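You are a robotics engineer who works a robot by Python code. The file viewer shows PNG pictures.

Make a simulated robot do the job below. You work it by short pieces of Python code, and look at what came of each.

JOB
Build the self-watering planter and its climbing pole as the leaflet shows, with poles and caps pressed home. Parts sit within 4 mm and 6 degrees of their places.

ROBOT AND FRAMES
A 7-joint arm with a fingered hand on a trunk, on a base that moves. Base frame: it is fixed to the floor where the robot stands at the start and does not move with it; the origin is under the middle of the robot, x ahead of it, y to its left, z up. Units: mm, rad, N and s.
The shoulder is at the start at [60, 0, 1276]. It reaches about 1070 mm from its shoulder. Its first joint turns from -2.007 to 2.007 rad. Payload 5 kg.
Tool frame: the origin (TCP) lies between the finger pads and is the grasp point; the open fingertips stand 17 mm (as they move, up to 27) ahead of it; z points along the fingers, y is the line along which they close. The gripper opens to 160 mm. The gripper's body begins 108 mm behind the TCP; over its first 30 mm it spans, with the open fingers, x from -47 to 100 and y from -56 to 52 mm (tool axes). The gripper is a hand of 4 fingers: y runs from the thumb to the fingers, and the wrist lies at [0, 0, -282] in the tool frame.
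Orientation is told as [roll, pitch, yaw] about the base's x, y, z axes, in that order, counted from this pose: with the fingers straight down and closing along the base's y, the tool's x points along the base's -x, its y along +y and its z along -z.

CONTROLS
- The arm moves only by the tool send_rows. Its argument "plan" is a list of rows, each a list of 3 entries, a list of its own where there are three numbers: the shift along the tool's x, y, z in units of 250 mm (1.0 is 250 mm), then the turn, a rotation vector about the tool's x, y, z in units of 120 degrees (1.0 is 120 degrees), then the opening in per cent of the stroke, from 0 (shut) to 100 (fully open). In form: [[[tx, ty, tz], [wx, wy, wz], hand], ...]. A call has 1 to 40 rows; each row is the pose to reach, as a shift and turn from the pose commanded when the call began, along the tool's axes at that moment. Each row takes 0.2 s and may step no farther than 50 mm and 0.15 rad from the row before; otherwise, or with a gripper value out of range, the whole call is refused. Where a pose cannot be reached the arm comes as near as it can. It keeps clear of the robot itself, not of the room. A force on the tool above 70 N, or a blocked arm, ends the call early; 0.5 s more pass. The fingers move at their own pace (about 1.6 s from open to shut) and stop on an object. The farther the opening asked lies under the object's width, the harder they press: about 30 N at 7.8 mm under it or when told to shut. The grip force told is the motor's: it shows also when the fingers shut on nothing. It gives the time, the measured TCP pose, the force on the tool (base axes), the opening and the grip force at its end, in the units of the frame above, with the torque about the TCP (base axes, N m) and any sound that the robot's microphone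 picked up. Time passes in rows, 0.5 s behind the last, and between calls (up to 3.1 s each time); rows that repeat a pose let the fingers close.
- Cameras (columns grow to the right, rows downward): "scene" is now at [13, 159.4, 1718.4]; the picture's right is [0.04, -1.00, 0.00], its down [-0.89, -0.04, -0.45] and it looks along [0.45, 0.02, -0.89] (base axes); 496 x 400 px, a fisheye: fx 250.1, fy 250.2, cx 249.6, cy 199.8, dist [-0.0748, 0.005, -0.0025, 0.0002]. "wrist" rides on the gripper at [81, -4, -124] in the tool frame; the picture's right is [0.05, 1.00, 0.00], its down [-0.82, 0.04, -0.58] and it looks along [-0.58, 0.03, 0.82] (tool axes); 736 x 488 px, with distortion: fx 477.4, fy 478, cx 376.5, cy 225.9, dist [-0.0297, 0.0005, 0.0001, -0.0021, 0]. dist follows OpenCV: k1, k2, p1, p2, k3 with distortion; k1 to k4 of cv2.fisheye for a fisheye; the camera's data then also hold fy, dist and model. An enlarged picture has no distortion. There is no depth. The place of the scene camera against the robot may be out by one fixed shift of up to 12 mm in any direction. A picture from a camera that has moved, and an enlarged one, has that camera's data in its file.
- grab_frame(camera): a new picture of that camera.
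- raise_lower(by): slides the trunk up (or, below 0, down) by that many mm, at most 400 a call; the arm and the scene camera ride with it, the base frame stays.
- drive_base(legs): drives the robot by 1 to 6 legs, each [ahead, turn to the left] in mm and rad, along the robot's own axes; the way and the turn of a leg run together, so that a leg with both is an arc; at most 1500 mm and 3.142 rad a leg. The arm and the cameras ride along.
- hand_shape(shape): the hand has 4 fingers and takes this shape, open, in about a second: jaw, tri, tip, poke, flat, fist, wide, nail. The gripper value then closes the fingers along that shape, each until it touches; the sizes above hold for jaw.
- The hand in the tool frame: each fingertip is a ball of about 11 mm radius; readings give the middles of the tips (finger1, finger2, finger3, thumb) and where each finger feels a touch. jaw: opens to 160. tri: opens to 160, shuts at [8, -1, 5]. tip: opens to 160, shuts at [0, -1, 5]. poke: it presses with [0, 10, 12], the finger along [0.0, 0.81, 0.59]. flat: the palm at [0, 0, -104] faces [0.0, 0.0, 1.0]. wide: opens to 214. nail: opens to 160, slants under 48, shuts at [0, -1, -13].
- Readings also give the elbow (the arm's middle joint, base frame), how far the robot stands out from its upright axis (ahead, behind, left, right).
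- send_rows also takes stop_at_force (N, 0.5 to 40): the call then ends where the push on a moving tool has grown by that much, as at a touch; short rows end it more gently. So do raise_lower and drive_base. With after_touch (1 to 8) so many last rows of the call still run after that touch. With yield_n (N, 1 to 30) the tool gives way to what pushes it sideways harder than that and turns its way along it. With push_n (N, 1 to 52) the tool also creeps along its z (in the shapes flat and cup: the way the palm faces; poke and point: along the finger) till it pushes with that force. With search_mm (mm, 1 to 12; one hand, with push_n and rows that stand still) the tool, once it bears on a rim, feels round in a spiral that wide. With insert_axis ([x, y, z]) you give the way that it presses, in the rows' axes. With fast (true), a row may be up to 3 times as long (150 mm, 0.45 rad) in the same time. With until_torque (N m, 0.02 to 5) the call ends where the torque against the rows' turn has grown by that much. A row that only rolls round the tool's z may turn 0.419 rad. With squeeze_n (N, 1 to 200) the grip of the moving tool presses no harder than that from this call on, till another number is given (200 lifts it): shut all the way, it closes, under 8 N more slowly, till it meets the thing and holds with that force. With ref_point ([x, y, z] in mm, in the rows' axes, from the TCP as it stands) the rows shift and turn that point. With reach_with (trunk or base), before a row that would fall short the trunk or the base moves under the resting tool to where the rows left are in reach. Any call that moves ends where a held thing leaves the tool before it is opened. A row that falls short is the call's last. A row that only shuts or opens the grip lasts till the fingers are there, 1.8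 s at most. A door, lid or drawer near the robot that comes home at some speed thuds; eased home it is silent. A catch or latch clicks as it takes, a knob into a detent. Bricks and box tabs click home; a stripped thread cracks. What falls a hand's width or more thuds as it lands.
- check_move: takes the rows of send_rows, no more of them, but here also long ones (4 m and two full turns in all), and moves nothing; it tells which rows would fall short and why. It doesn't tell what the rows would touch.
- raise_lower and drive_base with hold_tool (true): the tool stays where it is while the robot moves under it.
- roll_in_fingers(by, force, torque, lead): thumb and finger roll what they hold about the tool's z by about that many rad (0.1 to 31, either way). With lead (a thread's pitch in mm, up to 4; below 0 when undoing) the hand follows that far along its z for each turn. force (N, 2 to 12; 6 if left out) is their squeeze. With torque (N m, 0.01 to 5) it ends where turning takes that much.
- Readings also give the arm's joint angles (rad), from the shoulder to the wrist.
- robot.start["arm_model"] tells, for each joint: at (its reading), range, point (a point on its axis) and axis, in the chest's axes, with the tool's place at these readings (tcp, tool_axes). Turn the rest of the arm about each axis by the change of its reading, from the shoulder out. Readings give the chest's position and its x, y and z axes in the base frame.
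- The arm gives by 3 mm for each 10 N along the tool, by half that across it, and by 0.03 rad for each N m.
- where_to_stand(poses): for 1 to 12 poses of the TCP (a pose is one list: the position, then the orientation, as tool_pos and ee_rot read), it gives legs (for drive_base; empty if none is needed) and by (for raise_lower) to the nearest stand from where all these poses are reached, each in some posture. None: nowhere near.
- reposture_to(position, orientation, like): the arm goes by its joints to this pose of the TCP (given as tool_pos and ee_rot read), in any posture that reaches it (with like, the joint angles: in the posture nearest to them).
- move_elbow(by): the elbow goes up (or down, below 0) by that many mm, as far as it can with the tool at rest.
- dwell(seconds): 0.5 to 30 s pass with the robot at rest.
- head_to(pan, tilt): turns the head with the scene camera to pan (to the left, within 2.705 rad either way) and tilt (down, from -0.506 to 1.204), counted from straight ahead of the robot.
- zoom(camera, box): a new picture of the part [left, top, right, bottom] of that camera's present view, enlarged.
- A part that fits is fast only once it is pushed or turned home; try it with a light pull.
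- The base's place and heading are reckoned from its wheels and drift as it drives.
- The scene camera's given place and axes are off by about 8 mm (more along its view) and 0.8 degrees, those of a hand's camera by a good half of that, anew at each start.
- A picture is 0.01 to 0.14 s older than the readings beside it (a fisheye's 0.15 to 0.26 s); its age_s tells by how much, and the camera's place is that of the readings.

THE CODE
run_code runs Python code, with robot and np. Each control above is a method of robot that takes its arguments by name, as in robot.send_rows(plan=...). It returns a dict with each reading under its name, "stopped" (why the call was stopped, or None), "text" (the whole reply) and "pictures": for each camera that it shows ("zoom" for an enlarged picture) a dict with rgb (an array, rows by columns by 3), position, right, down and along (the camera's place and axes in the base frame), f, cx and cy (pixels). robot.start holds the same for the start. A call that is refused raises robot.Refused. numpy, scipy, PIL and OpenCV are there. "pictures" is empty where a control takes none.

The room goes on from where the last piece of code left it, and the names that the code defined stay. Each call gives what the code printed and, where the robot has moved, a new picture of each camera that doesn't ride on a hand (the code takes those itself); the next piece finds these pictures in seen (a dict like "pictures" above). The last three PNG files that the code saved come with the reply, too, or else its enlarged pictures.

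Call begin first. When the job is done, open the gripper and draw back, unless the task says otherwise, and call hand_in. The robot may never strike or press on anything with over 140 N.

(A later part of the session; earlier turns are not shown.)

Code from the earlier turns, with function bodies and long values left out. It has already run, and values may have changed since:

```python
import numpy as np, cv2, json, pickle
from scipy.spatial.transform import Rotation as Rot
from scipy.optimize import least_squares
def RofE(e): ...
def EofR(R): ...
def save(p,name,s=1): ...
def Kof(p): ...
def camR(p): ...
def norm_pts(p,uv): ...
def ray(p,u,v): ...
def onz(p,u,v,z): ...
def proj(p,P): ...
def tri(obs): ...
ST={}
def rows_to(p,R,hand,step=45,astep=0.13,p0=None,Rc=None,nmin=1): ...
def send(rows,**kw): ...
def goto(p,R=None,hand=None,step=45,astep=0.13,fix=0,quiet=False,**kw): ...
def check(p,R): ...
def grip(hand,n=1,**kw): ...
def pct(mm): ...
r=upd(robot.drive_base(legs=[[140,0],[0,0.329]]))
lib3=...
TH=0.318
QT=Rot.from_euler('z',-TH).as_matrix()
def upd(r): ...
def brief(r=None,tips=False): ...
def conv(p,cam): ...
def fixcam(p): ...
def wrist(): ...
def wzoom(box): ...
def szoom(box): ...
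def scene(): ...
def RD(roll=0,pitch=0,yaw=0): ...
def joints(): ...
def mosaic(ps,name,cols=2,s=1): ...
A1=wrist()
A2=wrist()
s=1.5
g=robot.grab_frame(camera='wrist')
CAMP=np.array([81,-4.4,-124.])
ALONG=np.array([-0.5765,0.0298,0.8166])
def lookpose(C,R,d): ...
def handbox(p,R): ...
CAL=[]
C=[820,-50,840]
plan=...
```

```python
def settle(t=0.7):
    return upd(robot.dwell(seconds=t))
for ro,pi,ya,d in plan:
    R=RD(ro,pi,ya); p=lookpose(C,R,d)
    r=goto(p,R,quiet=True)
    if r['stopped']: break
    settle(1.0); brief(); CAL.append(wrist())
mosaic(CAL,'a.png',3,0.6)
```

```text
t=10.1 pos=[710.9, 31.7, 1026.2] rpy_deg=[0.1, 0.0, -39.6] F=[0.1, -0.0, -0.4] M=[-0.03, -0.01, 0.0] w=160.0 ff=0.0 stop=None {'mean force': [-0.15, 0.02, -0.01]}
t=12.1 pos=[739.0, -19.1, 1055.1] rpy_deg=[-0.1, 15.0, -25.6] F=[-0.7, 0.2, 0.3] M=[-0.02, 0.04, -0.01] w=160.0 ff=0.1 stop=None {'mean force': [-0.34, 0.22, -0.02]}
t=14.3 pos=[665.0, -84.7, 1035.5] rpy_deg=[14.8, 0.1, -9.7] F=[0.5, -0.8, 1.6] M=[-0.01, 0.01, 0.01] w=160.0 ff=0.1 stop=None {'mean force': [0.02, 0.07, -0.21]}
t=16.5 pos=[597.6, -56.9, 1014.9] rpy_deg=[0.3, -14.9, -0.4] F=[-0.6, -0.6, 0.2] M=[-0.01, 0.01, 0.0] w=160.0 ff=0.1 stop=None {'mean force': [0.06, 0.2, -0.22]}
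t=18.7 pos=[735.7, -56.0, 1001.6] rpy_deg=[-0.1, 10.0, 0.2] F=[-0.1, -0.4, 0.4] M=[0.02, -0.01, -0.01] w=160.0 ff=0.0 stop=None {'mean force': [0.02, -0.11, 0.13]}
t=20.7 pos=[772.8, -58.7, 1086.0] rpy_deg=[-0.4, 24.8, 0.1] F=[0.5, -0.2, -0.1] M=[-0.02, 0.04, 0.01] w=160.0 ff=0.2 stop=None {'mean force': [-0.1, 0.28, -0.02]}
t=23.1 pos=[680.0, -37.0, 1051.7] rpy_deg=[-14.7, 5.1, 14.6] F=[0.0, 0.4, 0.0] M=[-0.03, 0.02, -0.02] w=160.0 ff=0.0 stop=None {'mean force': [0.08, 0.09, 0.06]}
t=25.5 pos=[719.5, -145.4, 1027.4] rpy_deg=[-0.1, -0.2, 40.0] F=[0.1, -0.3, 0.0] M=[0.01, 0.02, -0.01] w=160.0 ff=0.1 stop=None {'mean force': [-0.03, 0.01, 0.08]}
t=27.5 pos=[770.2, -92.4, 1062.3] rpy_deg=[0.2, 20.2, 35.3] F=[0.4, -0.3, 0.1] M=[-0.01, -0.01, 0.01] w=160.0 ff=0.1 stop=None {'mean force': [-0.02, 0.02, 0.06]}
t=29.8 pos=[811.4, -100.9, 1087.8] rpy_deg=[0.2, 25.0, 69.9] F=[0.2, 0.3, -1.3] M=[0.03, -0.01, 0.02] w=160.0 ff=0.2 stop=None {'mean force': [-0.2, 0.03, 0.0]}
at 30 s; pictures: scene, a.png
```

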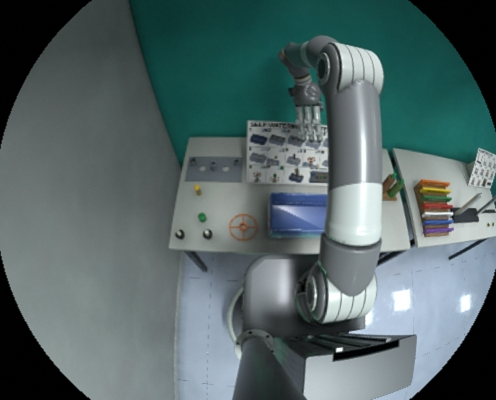

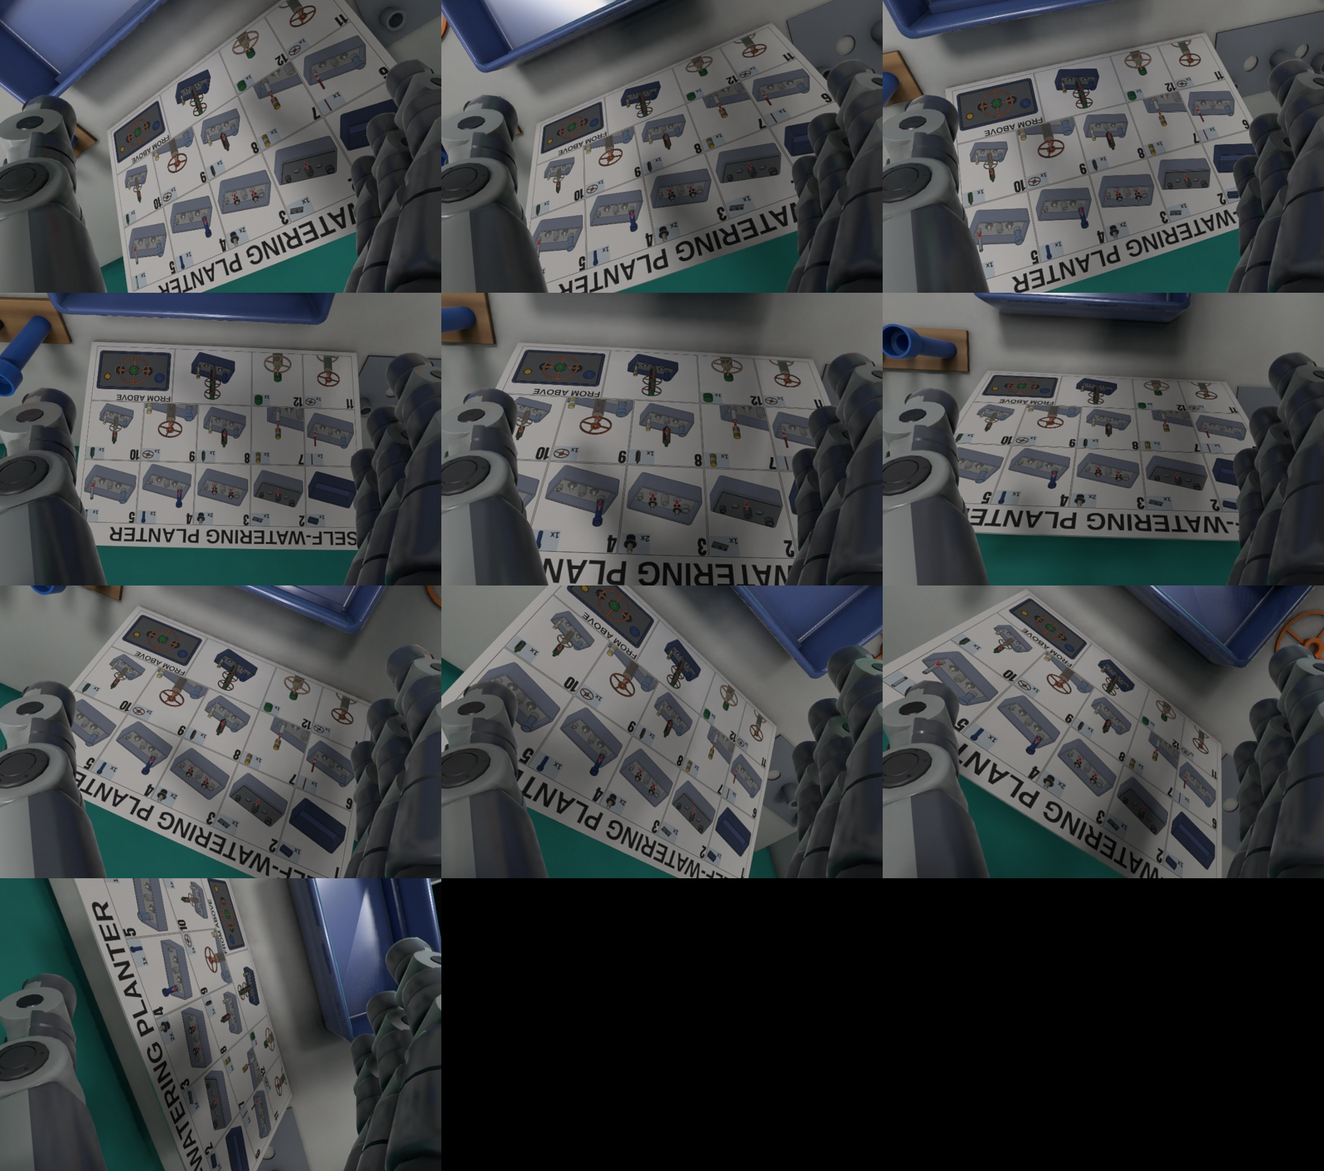

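```python
for p in CAL: print((p['tR'].T@(p['pos0']-p['tp'])).round(2), np.degrees(Rot.from_matrix(p['tR'].T@p['R0']).as_rotvec()).round(2))
O=np.array([750.7,158,725.7]); ev=np.array([897.1,66.7,941.5])-O; ev[1]=0; ev/=np.linalg.norm(ev); eu=np.array([0,-1.,0])
SC=2.0
uu,vv=np.meshgrid(np.arange(-20,440,1/SC),np.arange(340,-20,-1/SC))
G=O+uu[...,None]*eu+vv[...,None]*ev
def rect(p):
    m=proj(p,G.reshape(-1,3)).reshape(*uu.shape,2).astype(np.float32)
    im=cv2.remap(p['rgb'],m[...,0],m[...,1],cv2.INTER_CUBIC); return im,m
RE=[rect(p) for p in CAL]
sift=cv2.SIFT_create(4000,contrastThreshold=0.02)
def feats(im): return sift.detectAndCompute(cv2.createCLAHE(2,(4,4)).apply(cv2.cvtColor(im,cv2.COLOR_RGB2GRAY)),None)
FE=[feats(r[0]) for r in RE]
ref=3; OBS=[]
from scipy.ndimage import map_coordinates
for i in range(len(CAL)):
    ms=cv2.BFMatcher().knnMatch(FE[ref][1],FE[i][1],k=2)
    ms=[a for a,b in ms if a.distance<0.75*b.distance]
    a=np.array([FE[ref][0][m.queryIdx].pt for m in ms]); b=np.array([FE[i][0][m.trainIdx].pt for m in ms])
    ok=np.linalg.norm(a-b,axis=1)<50; a=a[ok]; b=b[ok]
    H,inl=cv2.findHomography(a,b,cv2.RANSAC,1.5); inl=inl[:,0]>0
    a=a[inl];b=b[inl]
    f=lambda m,q: np.c_[map_coordinates(m[...,0],[q[:,1],q[:,0]],order=1),map_coordinates(m[...,1],[q[:,1],q[:,0]],order=1)]
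    OBS.append((f(RE[ref][1],a),f(RE[i][1],b))); print(i,len(a),np.median(b-a,0)/SC)
save(RE[4][0],'a.png',1.4)
```

```text
[  80.2    -3.77 -124.3 ] [-28.06 -26.79  84.17]
[  80.31   -4.54 -124.55] [-28.19 -26.76  84.03]
[  80.7    -3.51 -124.35] [-28.1  -26.78  84.12]
[  79.64   -5.67 -124.07] [-28.31 -26.74  83.99]
[  79.15   -5.48 -124.  ] [-28.2  -26.8   83.84]
[  81.54   -3.98 -124.45] [-28.15 -26.48  84.26]
[  80.34   -5.78 -126.09] [-28.07 -26.77  84.06]
[  81.58   -4.79 -124.52] [-28.11 -26.58  84.03]
[  81.97   -5.3  -125.34] [-28.19 -26.79  84.13]
[  81.29   -3.32 -123.96] [-28.12 -26.75  83.89]
0 646 [7.16 7.39]
1 623 [ 2.87 10.09]
2 645 [-1.09  4.54]
3 3641 [0. 0.]
4 526 [0.7  5.76]
5 525 [ 0.06 17.61]
6 743 [-0.47  3.42]
7 611 [-8.34  6.98]
8 559 [-4.25 11.01]
9 211 [-5.76 17.84]
at 30 s; pictures: a.png
```

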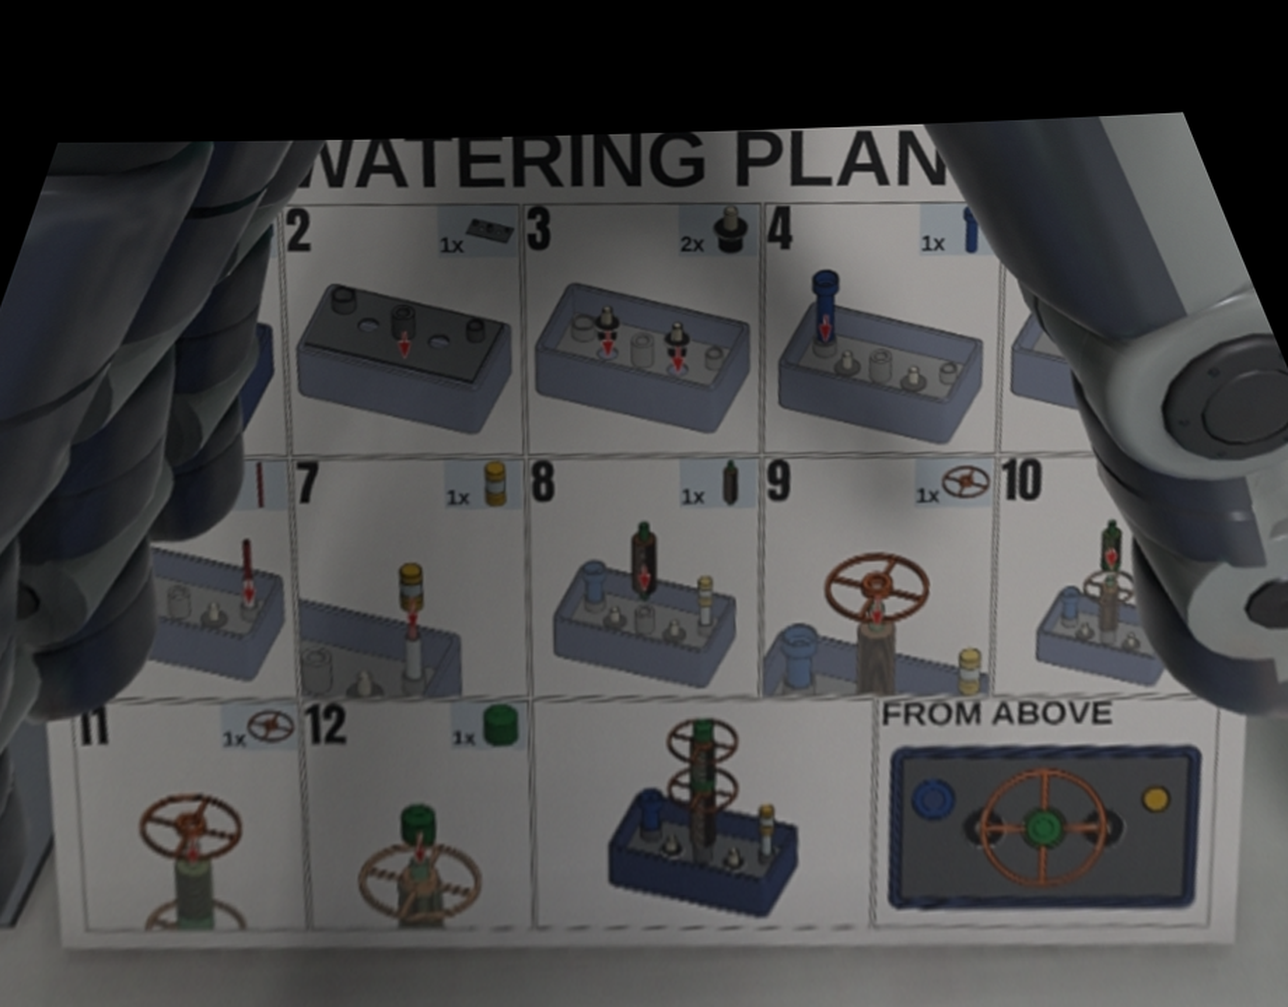

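```python
n=len(CAL); rng=np.random.default_rng(0)
NO=[]
for i in range(n):
    a,b=OBS[i]; k=rng.permutation(len(a))[:200]
    NO.append((norm_pts(CAL[ref],a[k]),norm_pts(CAL[i],b[k])))
Rct=Rot.from_rotvec(np.mean([Rot.from_matrix(p['tR'].T@p['R0']).as_rotvec() for p in CAL],0)).as_matrix()
pct_=np.mean([p['tR'].T@(p['pos0']-p['tp']) for p in CAL],0)
nrm0=np.cross(eu,ev)
def solve(src,sp=0.7,sr=0.1):
    base=[(p['pos0'],p['R0']) if src=='cam' else (p['tp']+p['tR']@pct_,p['tR']@Rct) for p in CAL]
    def poses(x):
        out=[]
        for i,(c,R) in enumerate(base):
            e=x[9+6*i:15+6*i]
            c2=c+R@x[0:3]; R2=R@Rot.from_rotvec(np.radians(x[3:6])).as_matrix()
            out.append((c2+e[:3],Rot.from_rotvec(np.radians(e[3:])).as_matrix()@R2))
        return out
    def res(x):
        P=poses(x); nr=nrm0+x[6]*eu+x[7]*ev; o=O+x[8]*nrm0; rs=[]
        for i in range(n):
            if i==ref: continue
            a,b=NO[i]; c,R=P[ref]; d=np.c_[a,np.ones(len(a))]@R.T; X=c+d*(((o-c)@nr)/(d@nr))[:,None]
            c,R=P[i]; q=(X-c)@R; rs.append(((q[:,:2]/q[:,2:]-b)*477/0.6).ravel())
        e=x[9:].reshape(-1,6); rs+= [(e[:,:3]/sp).ravel(),(e[:,3:]/sr).ravel(),x[:3]/6,x[3:6]/0.6]
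        return np.concatenate(rs)
    s=least_squares(res,np.zeros(9+6*n),x_scale='jac'); cov=np.linalg.inv(s.jac.T@s.jac)
    print(src,'cost',s.cost,'rms px',np.std(s.fun[:-6*n-6])*0.6,'\n he',s.x[:6],'+-',np.sqrt(np.diag(cov))[:6],'plane',s.x[6:9]); print(s.x[9:].reshape(-1,6))
    return s.x,poses(s.x)
xc,Pc=solve('cam'); xt,Pt=solve('tool')
```

```text
cam cost 344.43179528926015 rms px 0.2581674847539358 
 he [-0.14 -2.06 -3.34  0.1   0.21 -0.02] +- [0.56 0.58 3.29 0.06 0.07 0.11] plane [ 0.   -0.07  3.83]
[[-0.53 -0.16  0.34 -0.07 -0.05  0.1 ]
 [-0.03 -0.69  0.65  0.06 -0.01 -0.02]
 [ 0.21 -0.4   0.04  0.07 -0.   -0.02]
 [ 0.28  0.57  0.27 -0.05  0.11 -0.03]
 [-0.14  1.26  0.03 -0.02  0.03 -0.05]
 [ 0.54  0.34  0.24 -0.02 -0.12  0.04]
 [-0.57 -0.25 -0.91 -0.02  0.03  0.03]
 [ 0.48 -0.24  0.1  -0.03 -0.05 -0.04]
 [-0.77 -0.43 -0.46  0.04  0.06  0.01]
 [ 0.53 -0.01 -0.31 -0.03 -0.01 -0.05]]
tool cost 349.3524490374502 rms px 0.2582569282988677 
 he [ 0.44 -3.07  0.75  0.1   0.24  0.  ] +- [0.56 0.58 3.29 0.06 0.07 0.11] plane [ 0.   -0.07  3.05]
[[-0.54  0.48  0.12 -0.08  0.02 -0.04]
 [ 0.14 -0.77  0.51  0.04 -0.04 -0.  ]
 [-0.14  0.2  -0.29  0.05  0.04 -0.08]
 [ 0.71 -0.25 -0.21  0.    0.    0.03]
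 [ 1.06  0.57 -0.53 -0.07 -0.06  0.14]
 [ 0.04  0.97  0.22  0.13  0.05 -0.14]
 [-0.28 -0.25  0.63 -0.1  -0.02 -0.  ]
 [-0.18 -0.73 -0.04 -0.07  0.05  0.01]
 [-0.57 -1.01  0.52  0.06 -0.01 -0.07]
 [-0.24  0.79 -0.93  0.01 -0.02  0.11]]
at 30 s; pictures: none, as the robot has not moved
```

```python
plan2=[([820,-200,840],(0,0,0),400),([820,100,840],(0,0,0),400),([820,-50,840],(0,0,0),600),([820,-50,840],(0,-20,0),300),([790,-50,800],(0,-10,-25),330),([820,-50,840],(0,-30,10),360)]
for C_,e,d in plan2:
    R=RD(*e); p=lookpose(C_,R,d); B=handbox(p,R)
    dl=((B-O)@nrm0); print(e,p.round(),B.min(0).round(),B.max(0).round(),np.abs(dl).min().round())
    if B[:,2].min()<870 or np.abs(dl).min()<60: print('skip'); continue
    r=goto(p,R,quiet=True)
    if r['stopped']: break
    settle(1.0); brief(); CAL.append(wrist())
mosaic(CAL[10:],'a.png',3,0.6)
```

```text
(0, 0, 0) [ 670. -208. 1043.] [ 570. -314. 1023.] [ 720. -107. 1210.] 192.0
t=33.3 pos=[669.9, -209.0, 1041.7] rpy_deg=[-0.3, -0.3, -0.3] F=[0.2, -0.3, 0.1] M=[0.01, 0.01, 0.0] w=160.0 ff=0.1 stop=None {'mean force': [-0.09, 0.05, 0.16]}
(0, 0, 0) [ 670.   92. 1043.] [ 570.  -14. 1023.] [ 720.  193. 1210.] 192.0
t=36.1 pos=[669.4, 92.4, 1041.4] rpy_deg=[0.2, 0.2, 0.2] F=[1.2, 0.7, 0.3] M=[0.01, -0.01, 0.01] w=160.0 ff=0.0 stop=None {'mean force': [0.09, 0.14, 0.03]}
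(0, 0, 0) [ 555.  -63. 1206.] [ 455. -169. 1186.] [ 605.   38. 1373.] 379.0
t=38.7 pos=[553.9, -63.4, 1207.8] rpy_deg=[0.1, 0.2, 0.3] F=[0.7, 0.6, -0.1] M=[-0.01, -0.01, -0.01] w=160.0 ff=0.0 stop=None {'mean force': [0.09, -0.05, -0.23]}
(0, -20, 0) [692. -55. 922.] [ 541. -161.  869.] [ 746.   46. 1096.] 113.0
skip
(0, -10, -25) [667.   1. 924.] [ 507. -117.  887.] [ 758.  147. 1097.] 99.0
t=42.2 pos=[671.5, 0.7, 923.9] rpy_deg=[-0.1, -10.4, -25.2] F=[-0.3, -0.3, 0.7] M=[0.0, -0.03, 0.0] w=160.0 ff=0.1 stop=None {'mean force': [-0.07, -0.13, -0.27]}
(0, -30, 10) [629. -90. 924.] [ 444. -224.  857.] [ 700.   19. 1094.] 157.0
skip
at 42 s; pictures: scene, a.png
```

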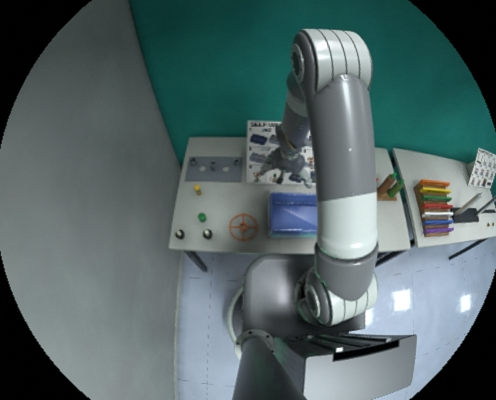

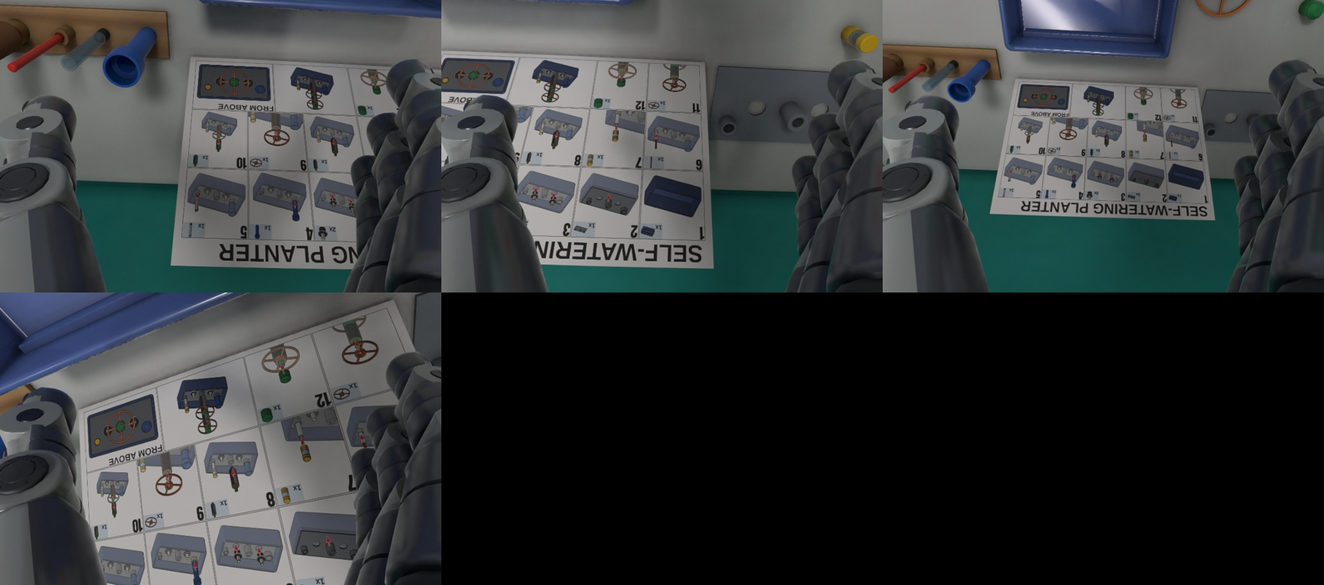

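```python
za=wzoom([110,150,290,330]); zb=wzoom([260,110,420,270])
for i in range(len(RE),len(CAL)):
    RE.append(rect(CAL[i])); FE.append(feats(RE[i][0]))
    ms=cv2.BFMatcher().knnMatch(FE[ref][1],FE[i][1],k=2)
    ms=[a for a,b in ms if a.distance<0.75*b.distance]
    a=np.array([FE[ref][0][m.queryIdx].pt for m in ms]); b=np.array([FE[i][0][m.trainIdx].pt for m in ms])
    ok=np.linalg.norm(a-b,axis=1)<70; a=a[ok]; b=b[ok]
    H,inl=cv2.findHomography(a,b,cv2.RANSAC,1.5); inl=inl[:,0]>0
    a=a[inl];b=b[inl]
    OBS.append((f(RE[ref][1],a),f(RE[i][1],b))); print(i,len(a),np.median(b-a,0)/SC)
    a,b=OBS[i]; k=rng.permutation(len(a))[:200]
    NO.append((norm_pts(CAL[ref],a[k]),norm_pts(CAL[i],b[k])))
n=len(CAL)
Rct=Rot.from_rotvec(np.mean([Rot.from_matrix(p['tR'].T@p['R0']).as_rotvec() for p in CAL],0)).as_matrix()
pct_=np.mean([p['tR'].T@(p['pos0']-p['tp']) for p in CAL],0)
xc,Pc=solve('cam',0.6,0.08); xt,Pt=solve('tool',0.6,0.08)
print(pct_,Rct)
save(np.ascontiguousarray(za['rgb'][::-1,::-1]),'a.png',1.3); save(np.ascontiguousarray(zb['rgb'][::-1,::-1]),'b.png',1.3)
```

```text
10 491 [-3.83  3.91]
11 547 [3.85 3.94]
12 444 [0.13 5.49]
13 459 [5.69 2.43]
cam cost 497.0760623853203 rms px 0.2567762573766361 
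 he [ 0.18 -2.29 -2.41  0.12  0.19  0.  ] +- [0.47 0.5  1.14 0.05 0.05 0.08] plane [ 0.   -0.07  3.63]
[[-0.8  -0.12  0.44 -0.09 -0.04  0.08]
 [-0.22 -0.75  0.72  0.04 -0.02 -0.03]
 [-0.08 -0.47  0.09  0.05 -0.01 -0.04]
 [-0.1   0.66  0.33 -0.07  0.1  -0.05]
 [-0.33  1.14  0.17 -0.02  0.02 -0.06]
 [ 0.53  0.21  0.28 -0.01 -0.13  0.02]
 [-0.65 -0.15 -0.75 -0.03  0.03  0.02]
 [ 0.34 -0.31  0.21 -0.03 -0.06 -0.05]
 [-0.73 -0.42 -0.38  0.05  0.05 -0.  ]
 [ 0.58  0.16 -0.25 -0.01 -0.01 -0.06]
 [ 0.73  0.05 -0.89  0.04  0.04  0.01]
 [-0.24  0.04  0.01  0.02  0.    0.03]
 [ 0.04 -0.04  0.05 -0.03  0.06  0.  ]
 [ 0.92  0.01 -0.03 -0.01 -0.02  0.09]]
tool cost 508.29825057564267 rms px 0.25684316256556244 
 he [ 0.69 -2.83 -0.65  0.11  0.18  0.03] +- [0.47 0.5  1.14 0.05 0.05 0.08] plane [ 0.   -0.07  2.81]
[[-0.3   0.32 -0.11 -0.1  -0.   -0.04]
 [ 0.23 -0.81  0.3   0.03 -0.06 -0.01]
 [-0.02  0.26 -0.38  0.03  0.01 -0.08]
 [ 0.87 -0.06 -0.24 -0.04 -0.01  0.01]
 [ 1.24  0.49 -0.86 -0.08 -0.08  0.13]
 [ 0.01  0.85  0.14  0.13  0.04 -0.15]
 [-0.11 -0.32  0.52 -0.12 -0.02 -0.01]
 [-0.1  -0.71 -0.11 -0.09  0.04  0.01]
 [-0.52 -1.09  0.41  0.05  0.   -0.08]
 [-0.18  0.63 -0.92 -0.02 -0.    0.09]
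 [ 0.14  0.62 -0.37  0.    0.02  0.08]
 [-0.69  0.03  1.62 -0.02  0.02 -0.07]
 [-0.07 -0.12  0.17  0.06 -0.04 -0.06]
 [-0.5  -0.1  -0.16  0.07  0.04  0.11]]
[  80.94   -4.73 -124.78] [[ 0.05 -0.82 -0.58]
 [ 1.    0.04  0.03]
 [-0.   -0.58  0.82]]
at 42 s; pictures: a.png, b.png
```

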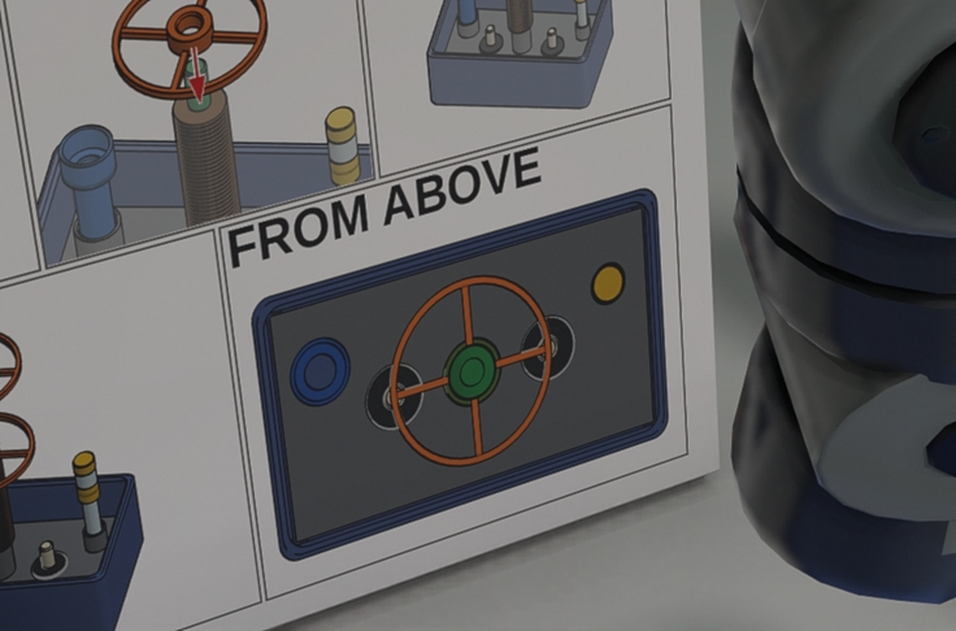

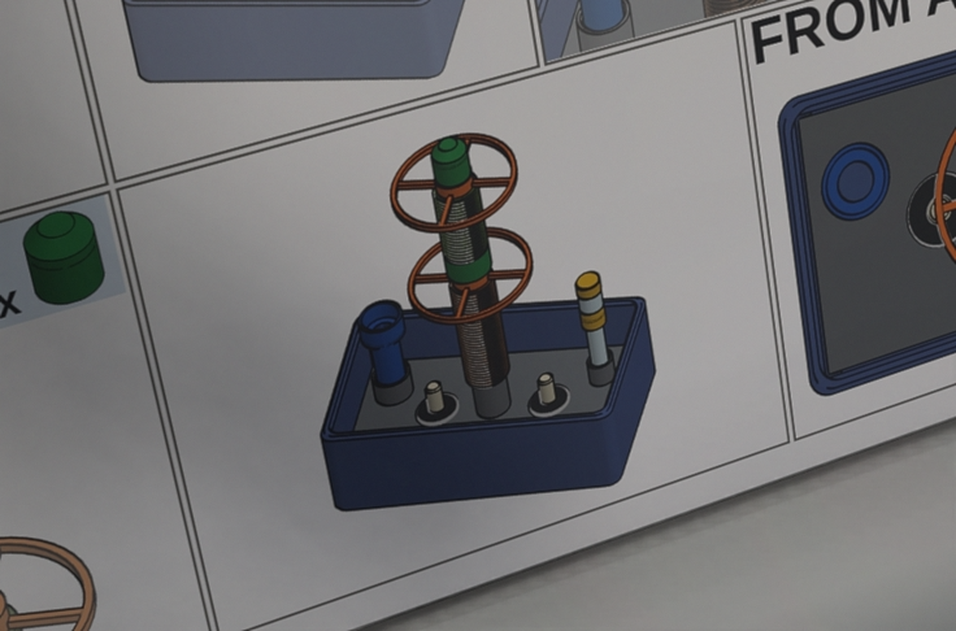

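```python
HE=(xc[:6]+xt[:6])/2
dRc=Rot.from_rotvec(np.radians(HE[3:])).as_matrix()
CT=pct_+Rct@HE[:3]; RCT=Rct@dRc
print(CT,RCT.round(4).tolist())
def setpose(p,c,R):
    p['position']=np.array(c,float); p['right'],p['down'],p['along']=R[:,0].copy(),R[:,1].copy(),R[:,2].copy(); return p
def fixcam(p):
    if p['cam']!='wrist': return p
    c1=p['pos0']+p['R0']@HE[:3]; U,_,Vt=np.linalg.svd(p['R0']); R1=U@Vt@dRc
    c2=p['tp']+p['tR']@CT; R2=p['tR']@RCT
    R=Rot.from_matrix([R1,R2]).mean().as_matrix()
    if np.linalg.norm(c1-c2)>4: print('pose mismatch',c1-c2); return setpose(p,c1,R1)
    return setpose(p,(c1+c2)/2,R)
def intool(p):
    return setpose(dict(p),CT,RCT)
def toolpose(p):
    R=camR(p)@RCT.T; return p['position']-R@CT,R
for p in CAL: fixcam(p)
WM=dict(CAL[0]); WM.pop('rgb')
def curcam():
    return setpose(dict(WM),ST['p']+ST['R']@CT,ST['R']@RCT)
def zoomat(P,half=62,tool=False):
    c=intool(WM) if tool else curcam()
    u,v=proj(c,P)[0]; hh=half*488/736*1.0
    hw=half*1.5; hv=hw*488/736
    u=np.clip(u,hw,736-hw); v=np.clip(v,hv,488-hv)
    return wzoom([u-hw,v-hv,u+hw,v+hv])
def look(C,e,d,t=0.8):
    R=RD(*e); p=lookpose(C,R,d); B=handbox(p,R)
    print('box',B.min(0).round(),B.max(0).round())
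    r=goto(p,R,quiet=True); settle(t); brief(); return wrist()
goto([640,50,1040],RD(),quiet=True)
PC=[815,325,735]
P1=look(PC,(0,0,0),340); joints(); save(P1,'a.png',1.5)
P1z=wzoom([130,60,620,385]); save(P1z,'a.png',2)
P2=look(PC,(0,25,20),400); joints()
P2z=wzoom([130,60,620,385]); save(P2z,'b.png',2)
```

```text
[  83.93   -4.45 -124.55] [[0.0532, -0.8163, -0.5752], [0.9986, 0.0416, 0.0332], [-0.0032, -0.5761, 0.8173]]
box [600. 213. 869.] [ 750.  420. 1056.]
t=46.8 pos=[704.1, 321.4, 888.3] rpy_deg=[0.0, -0.1, -0.1] F=[0.9, -0.4, -0.4] M=[-0.02, -0.0, 0.0] w=160.0 ff=0.0 stop=None {'mean force': [-0.08, -0.13, 0.41]}
q [-0.569, 1.007, 0.077, 1.454, -0.311, 0.794, -1.087] elbow [ 485.  148. 1449.] chest [ 133.6  -43.1 1275.7]
box [643. 167. 943.] [ 916.  435. 1175.]
t=49.7 pos=[767.1, 298.7, 979.2] rpy_deg=[-0.2, 24.5, 19.3] F=[0.6, -0.2, -0.2] M=[-0.01, -0.01, -0.01] w=160.0 ff=0.1 stop=None {'mean force': [0.18, -0.02, 0.12]}
q [-0.508, 1.492, 0.031, 0.258, -0.787, 2.281, -2.218] elbow [ 534.  148. 1266.] chest [ 133.6  -43.  1275.7]
at 50 s; pictures: scene, a.png, b.png
```

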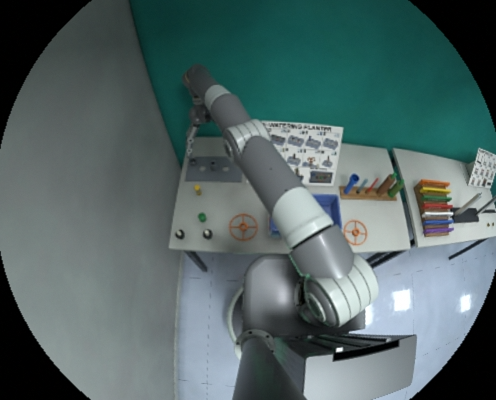

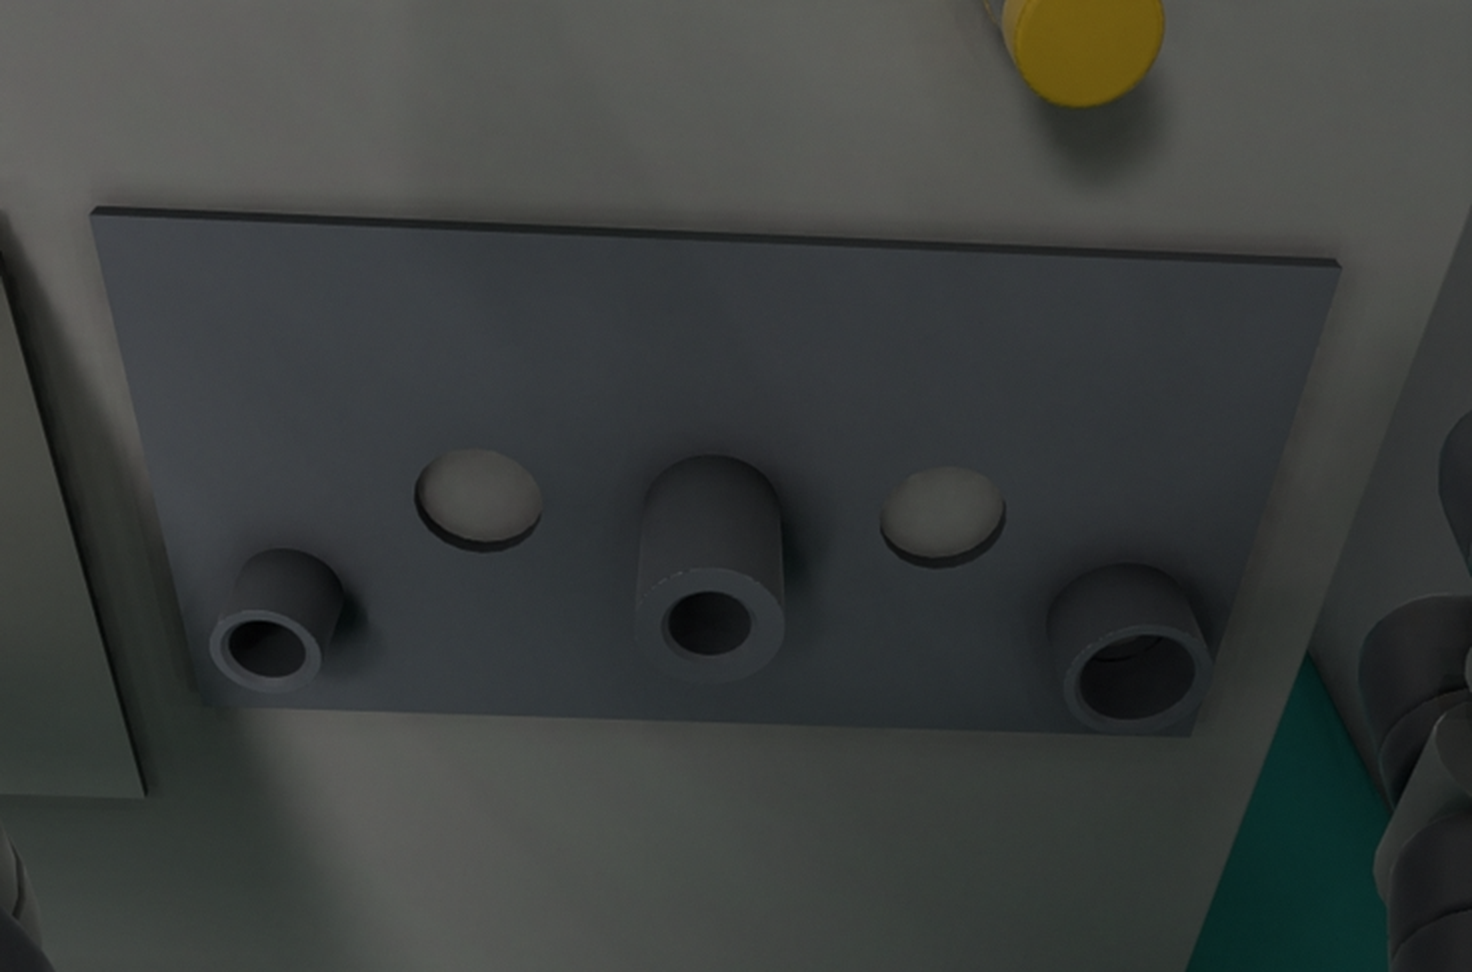

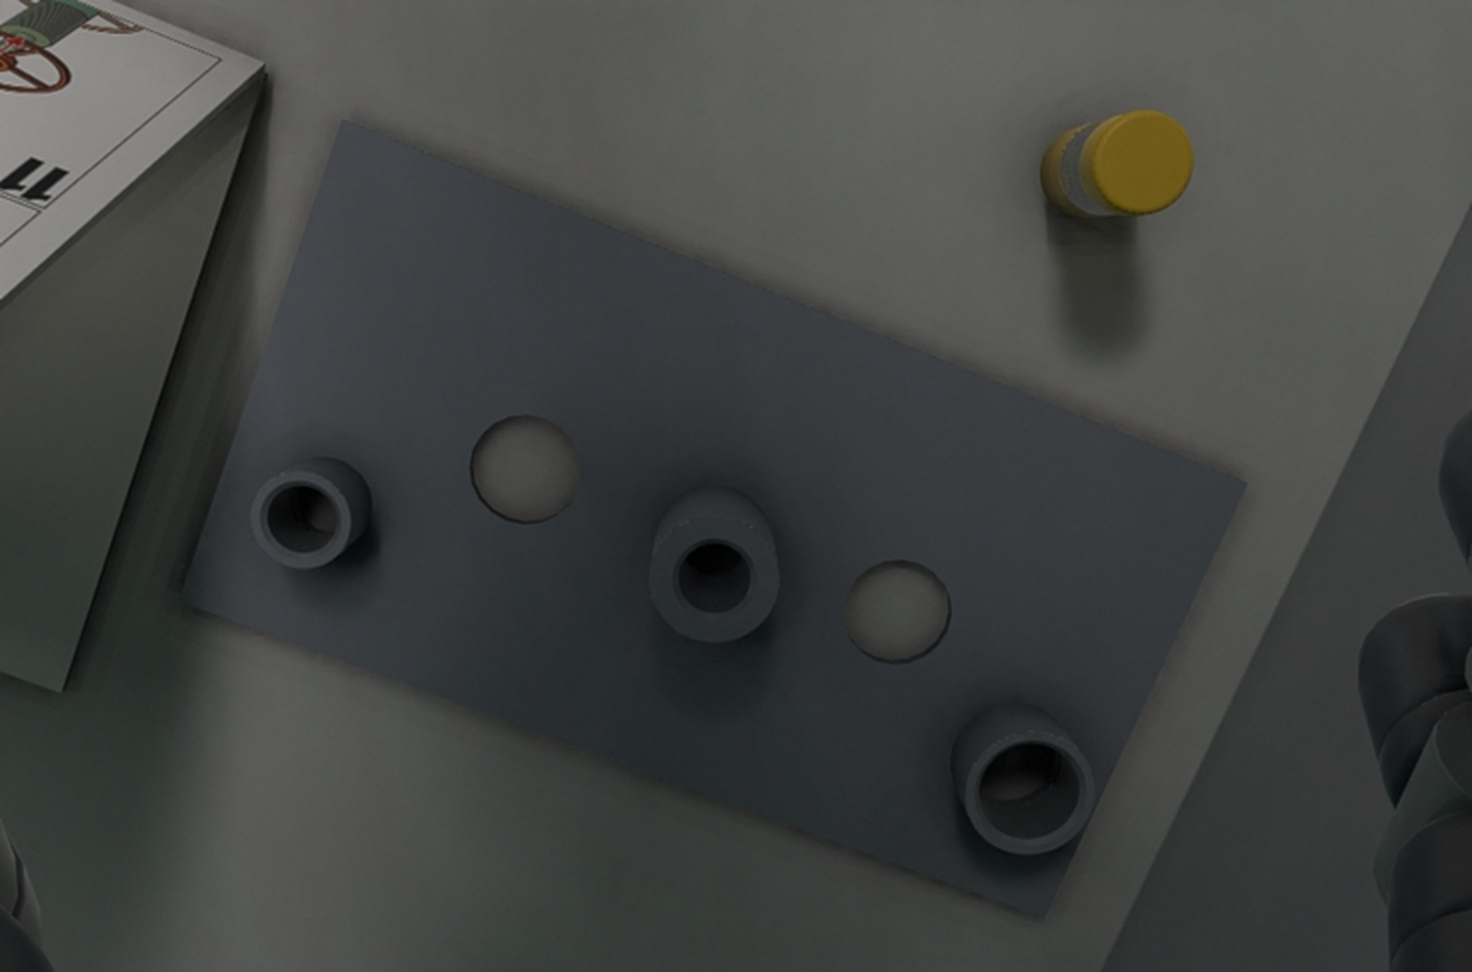

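```python
lib4=r'''
from scipy.ndimage import map_coordinates, gaussian_filter
def circ(c,r,n=48,ax=None,a0=0,a1=360):
    t=np.radians(np.linspace(a0,a1,n+1)); R=np.eye(3) if ax is None else ax
    return np.array(c,float)+r*np.c_[np.cos(t),np.sin(t),0*t]@R.T
def seg(a,b,n=20):
    t=np.linspace(0,1,n+1)[:,None]; return np.array(a,float)*(1-t)+np.array(b,float)*t
def sil(p,a,b,r,n=16,r2=None):
    a=np.array(a,float);b=np.array(b,float);u=(b-a)/np.linalg.norm(b-a); v=p['position']-a; v=v-u*(v@u); D=np.linalg.norm(v); v/=D; w=np.cross(u,v)
    r2=r if r2 is None else r2
    c=r/D; s=np.sqrt(1-c*c)
    return [seg(a+r*(c*v+k*s*w),b+r2*(c*v+k*s*w),n) for k in(1,-1)]
def arcto(p,c,r,near=True,half=80,n=24,ax=None):
    R=np.eye(3) if ax is None else ax
    v=R.T@(p['position']-np.array(c,float)); a=np.degrees(np.arctan2(v[1],v[0]))+(0 if near else 180)
    return circ(c,r,n,ax,a-half,a+half)
def axR(u):
    u=np.array(u,float);u/=np.linalg.norm(u); x=np.array([1.,0,0]); x=x-u*(x@u); x/=np.linalg.norm(x); return np.c_[x,np.cross(u,x),u]
def bright(im,g=0.65): return (255*(im/255.)**g).astype(np.uint8)
def draw(p,curves,s=1.5,g=0.65,col=(255,40,40),pts=None):
    im=cv2.resize(bright(p['rgb'],g),None,fx=s,fy=s,interpolation=cv2.INTER_CUBIC)
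    for c in curves:
        q=(proj(p,c)+0.5)*s-0.5
        if not np.isfinite(q).all() or np.abs(q).max()>1e5: continue
        for a in q: cv2.circle(im,(int(a[0]*16),int(a[1]*16)),16,col,-1,cv2.LINE_AA,4)
    return im
def edgefit(pics,model,x0,ws=(10,6,3,2),free=None,prior=None,thr=1.0,verbose=True,sig=1.0):
    x=np.array(x0,float); free=list(range(len(x))) if free is None else list(free)
    ims=[gaussian_filter(np.sqrt(p['rgb'].astype(np.float32)*255),(sig,sig,0)) for p in pics]
    for w in ws:
        T=[]
        for p,im in zip(pics,ims):
            cs=model(x,p); Q=[];N=[]
            for c in cs:
                q=proj(p,c); t=np.gradient(q,axis=0); t/=np.linalg.norm(t,axis=1)[:,None]+1e-9; Q.append(q);N.append(np.c_[-t[:,1],t[:,0]])
            Q=np.vstack(Q);N=np.vstack(N); Tn=np.c_[N[:,1],-N[:,0]]
            s=np.arange(-w-1,w+1.01,0.5)
            V=0
            for o in(-1.5,0,1.5):
                S=Q[:,None]+N[:,None]*s[None,:,None]+o*Tn[:,None]
                V=V+np.stack([map_coordinates(im[...,k],[S[...,1],S[...,0]],order=1,mode='nearest') for k in range(3)],-1)/3
            g=np.linalg.norm(V[:,2:]-V[:,:-2],axis=2); s=s[1:-1]
            k=np.argmax(g*np.exp(-0.5*(s/(w*1.0))**2),1); k=np.clip(k,1,len(s)-2); i=np.arange(len(Q))
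            a,b,c=g[i,k-1],g[i,k],g[i,k+1]; den=a-2*b+c; off=np.clip(np.where(den<-1e-6,0.5*(a-c)/np.minimum(den,-1e-6),0),-1,1)
            ok=(b>thr)&(np.abs(s[k])<w)&(Q[:,0]>3)&(Q[:,1]>3)&(Q[:,0]<im.shape[1]-4)&(Q[:,1]<im.shape[0]-4)
            T.append((Q+N*(s[k]+off*0.5)[:,None],N,ok))
        def res(z):
            y=x.copy(); y[free]=z
            r=[(((proj(p,np.vstack(model(y,p)))-E)*N).sum(1))[ok] for p,(E,N,ok) in zip(pics,T)]
            r.append((z-np.array(x0,float)[free])*0.01)
            if prior is not None: r.append(prior(y))
            return np.concatenate(r)
        so=least_squares(res,x[free],loss='soft_l1' if w>4 else 'cauchy',f_scale=max(0.7,w/5),diff_step=None,x_scale='jac'); x[free]=so.x
    if verbose: print('fit',x.round(2).tolist(),'med',round(float(np.median(np.abs(so.fun))),2),'n',[f'{int(t[2].sum())}/{len(t[2])}' for t in T])
    return x
def Rz(d): return Rot.from_euler('z',d,degrees=True).as_matrix()
'''
open('lib4.py','w').write(lib4); exec(lib4)
def t2(a,b,pa=None,pb=None,s=2): return tri([(pa,a[0]/s-.25,a[1]/s-.25),(pb,b[0]/s-.25,b[1]/s-.25)])
for k,a,b in [('FR',(91,216),(342,121)),('FL',(1341,268),(1246,483)),('BL',(1192,737),(1039,916)),('BR',(202,706),(185,601)),('hR',(479,500),(526,469)),('hL',(943,517),(897,611)),('C',(709,623),(714,576)),('sR',(266,650),(302,519)),('sL',(1137,676),(1029,791))]:
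    print(k,t2(a,b,P1z,P2z))
```

```text
FR (array([755.15, 183.01, 723.8 ]), [0.2, 0.2])
FL (array([753.04, 459.7 , 725.09]), [0.46, 0.46])
BL (array([899.41, 460.36, 724.9 ]), [1.33, 1.33])
BR (array([899.46, 185.12, 726.93]), [0.71, 0.71])
hR (array([827.22, 263.81, 724.3 ]), [0.21, 0.21])
hL (array([826.32, 380.21, 724.75]), [0.41, 0.41])
C (array([826.35, 321.79, 769.17]), [0.36, 0.36])
sR (array([857.47, 213.68, 749.29]), [0.03, 0.03])
sL (array([856.37, 430.76, 748.2 ]), [0.3, 0.3])
at 50 s; pictures: none, as the robot has not moved
```

```python
# x: cx,cy,z,yaw, hx,hy, hole y, hole r, C h, C ro, C ri, sR x,y,h,ro,ri, sL x,y,h,ro,ri
def plate_curves(x,p,Rm=None):
    c=np.array(x[:3]); R=Rz(x[3]) if Rm is None else Rm; hx,hy=x[4:6]; T=lambda a:c+R@np.array(a,float)
    cs=[seg(T([hx,-hy,0]),T([hx,hy,0]),40),seg(T([-hx,-hy,0]),T([hx,-hy,0])),seg(T([-hx,hy,0]),T([hx,hy,0])),seg(T([-hx,-hy,0]),T([-hx,hy,0]),40)]
    for s in(1,-1): cs.append(arcto(p,T([0,s*x[6],0]),x[7],True,80,ax=R)); cs.append(arcto(p,T([0,s*x[6],0]),x[7],False,80,ax=R))
    cs+=[circ(T([0,0,x[8]]),x[9],ax=R),circ(T([0,0,x[8]]),x[10],ax=R)]
    for k in(11,16): cs+=[circ(T(x[k:k+3]),x[k+3],ax=R),circ(T(x[k:k+3]),x[k+4],ax=R)]
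    return cs
x0=[826.6,322,724.8,0.3,72.5,138,58,15.5,44.5,16.5,9.5,30.3,-108.5,24,13,9,30.3,108.5,24,17.5,13.5]
PL=edgefit([P1z,P2z],plate_curves,x0,ws=(5,3,2,2))
mosaic([draw(p,plate_curves(PL,p),1.5) for p in(P1z,P2z)],'a.png',1)
goto([680,250,1020],RD(),quiet=True)
TC=[560,-95,800]
T1=look(TC,(0,35,0),400); joints()
save(bright(T1['rgb']),'b.png',2)
```

```text
fit [826.92, 321.93, 725.09, 0.28, 73.52, 138.64, 58.26, 15.9, 44.0, 17.01, 9.29, 30.14, -108.55, 24.18, 13.49, 9.25, 29.56, 108.22, 24.27, 14.33, 14.33] med 0.38 n ['516/518', '507/518']
box [ 460. -209. 1007.] [ 690.   -2. 1246.]
t=54.8 pos=[553.1, -99.2, 1056.8] rpy_deg=[-0.6, 35.6, -0.2] F=[0.2, -0.5, 0.6] M=[0.03, -0.02, 0.0] w=160.0 ff=0.0 stop=None {'mean force': [-0.15, -0.09, -0.11]}
q [0.178, 0.607, 0.091, 1.876, -0.559, 1.524, -2.033] elbow [ 445.  -84. 1572.] chest [ 134.7  -43.2 1275.8]
at 55 s; pictures: scene, a.png, b.png
```

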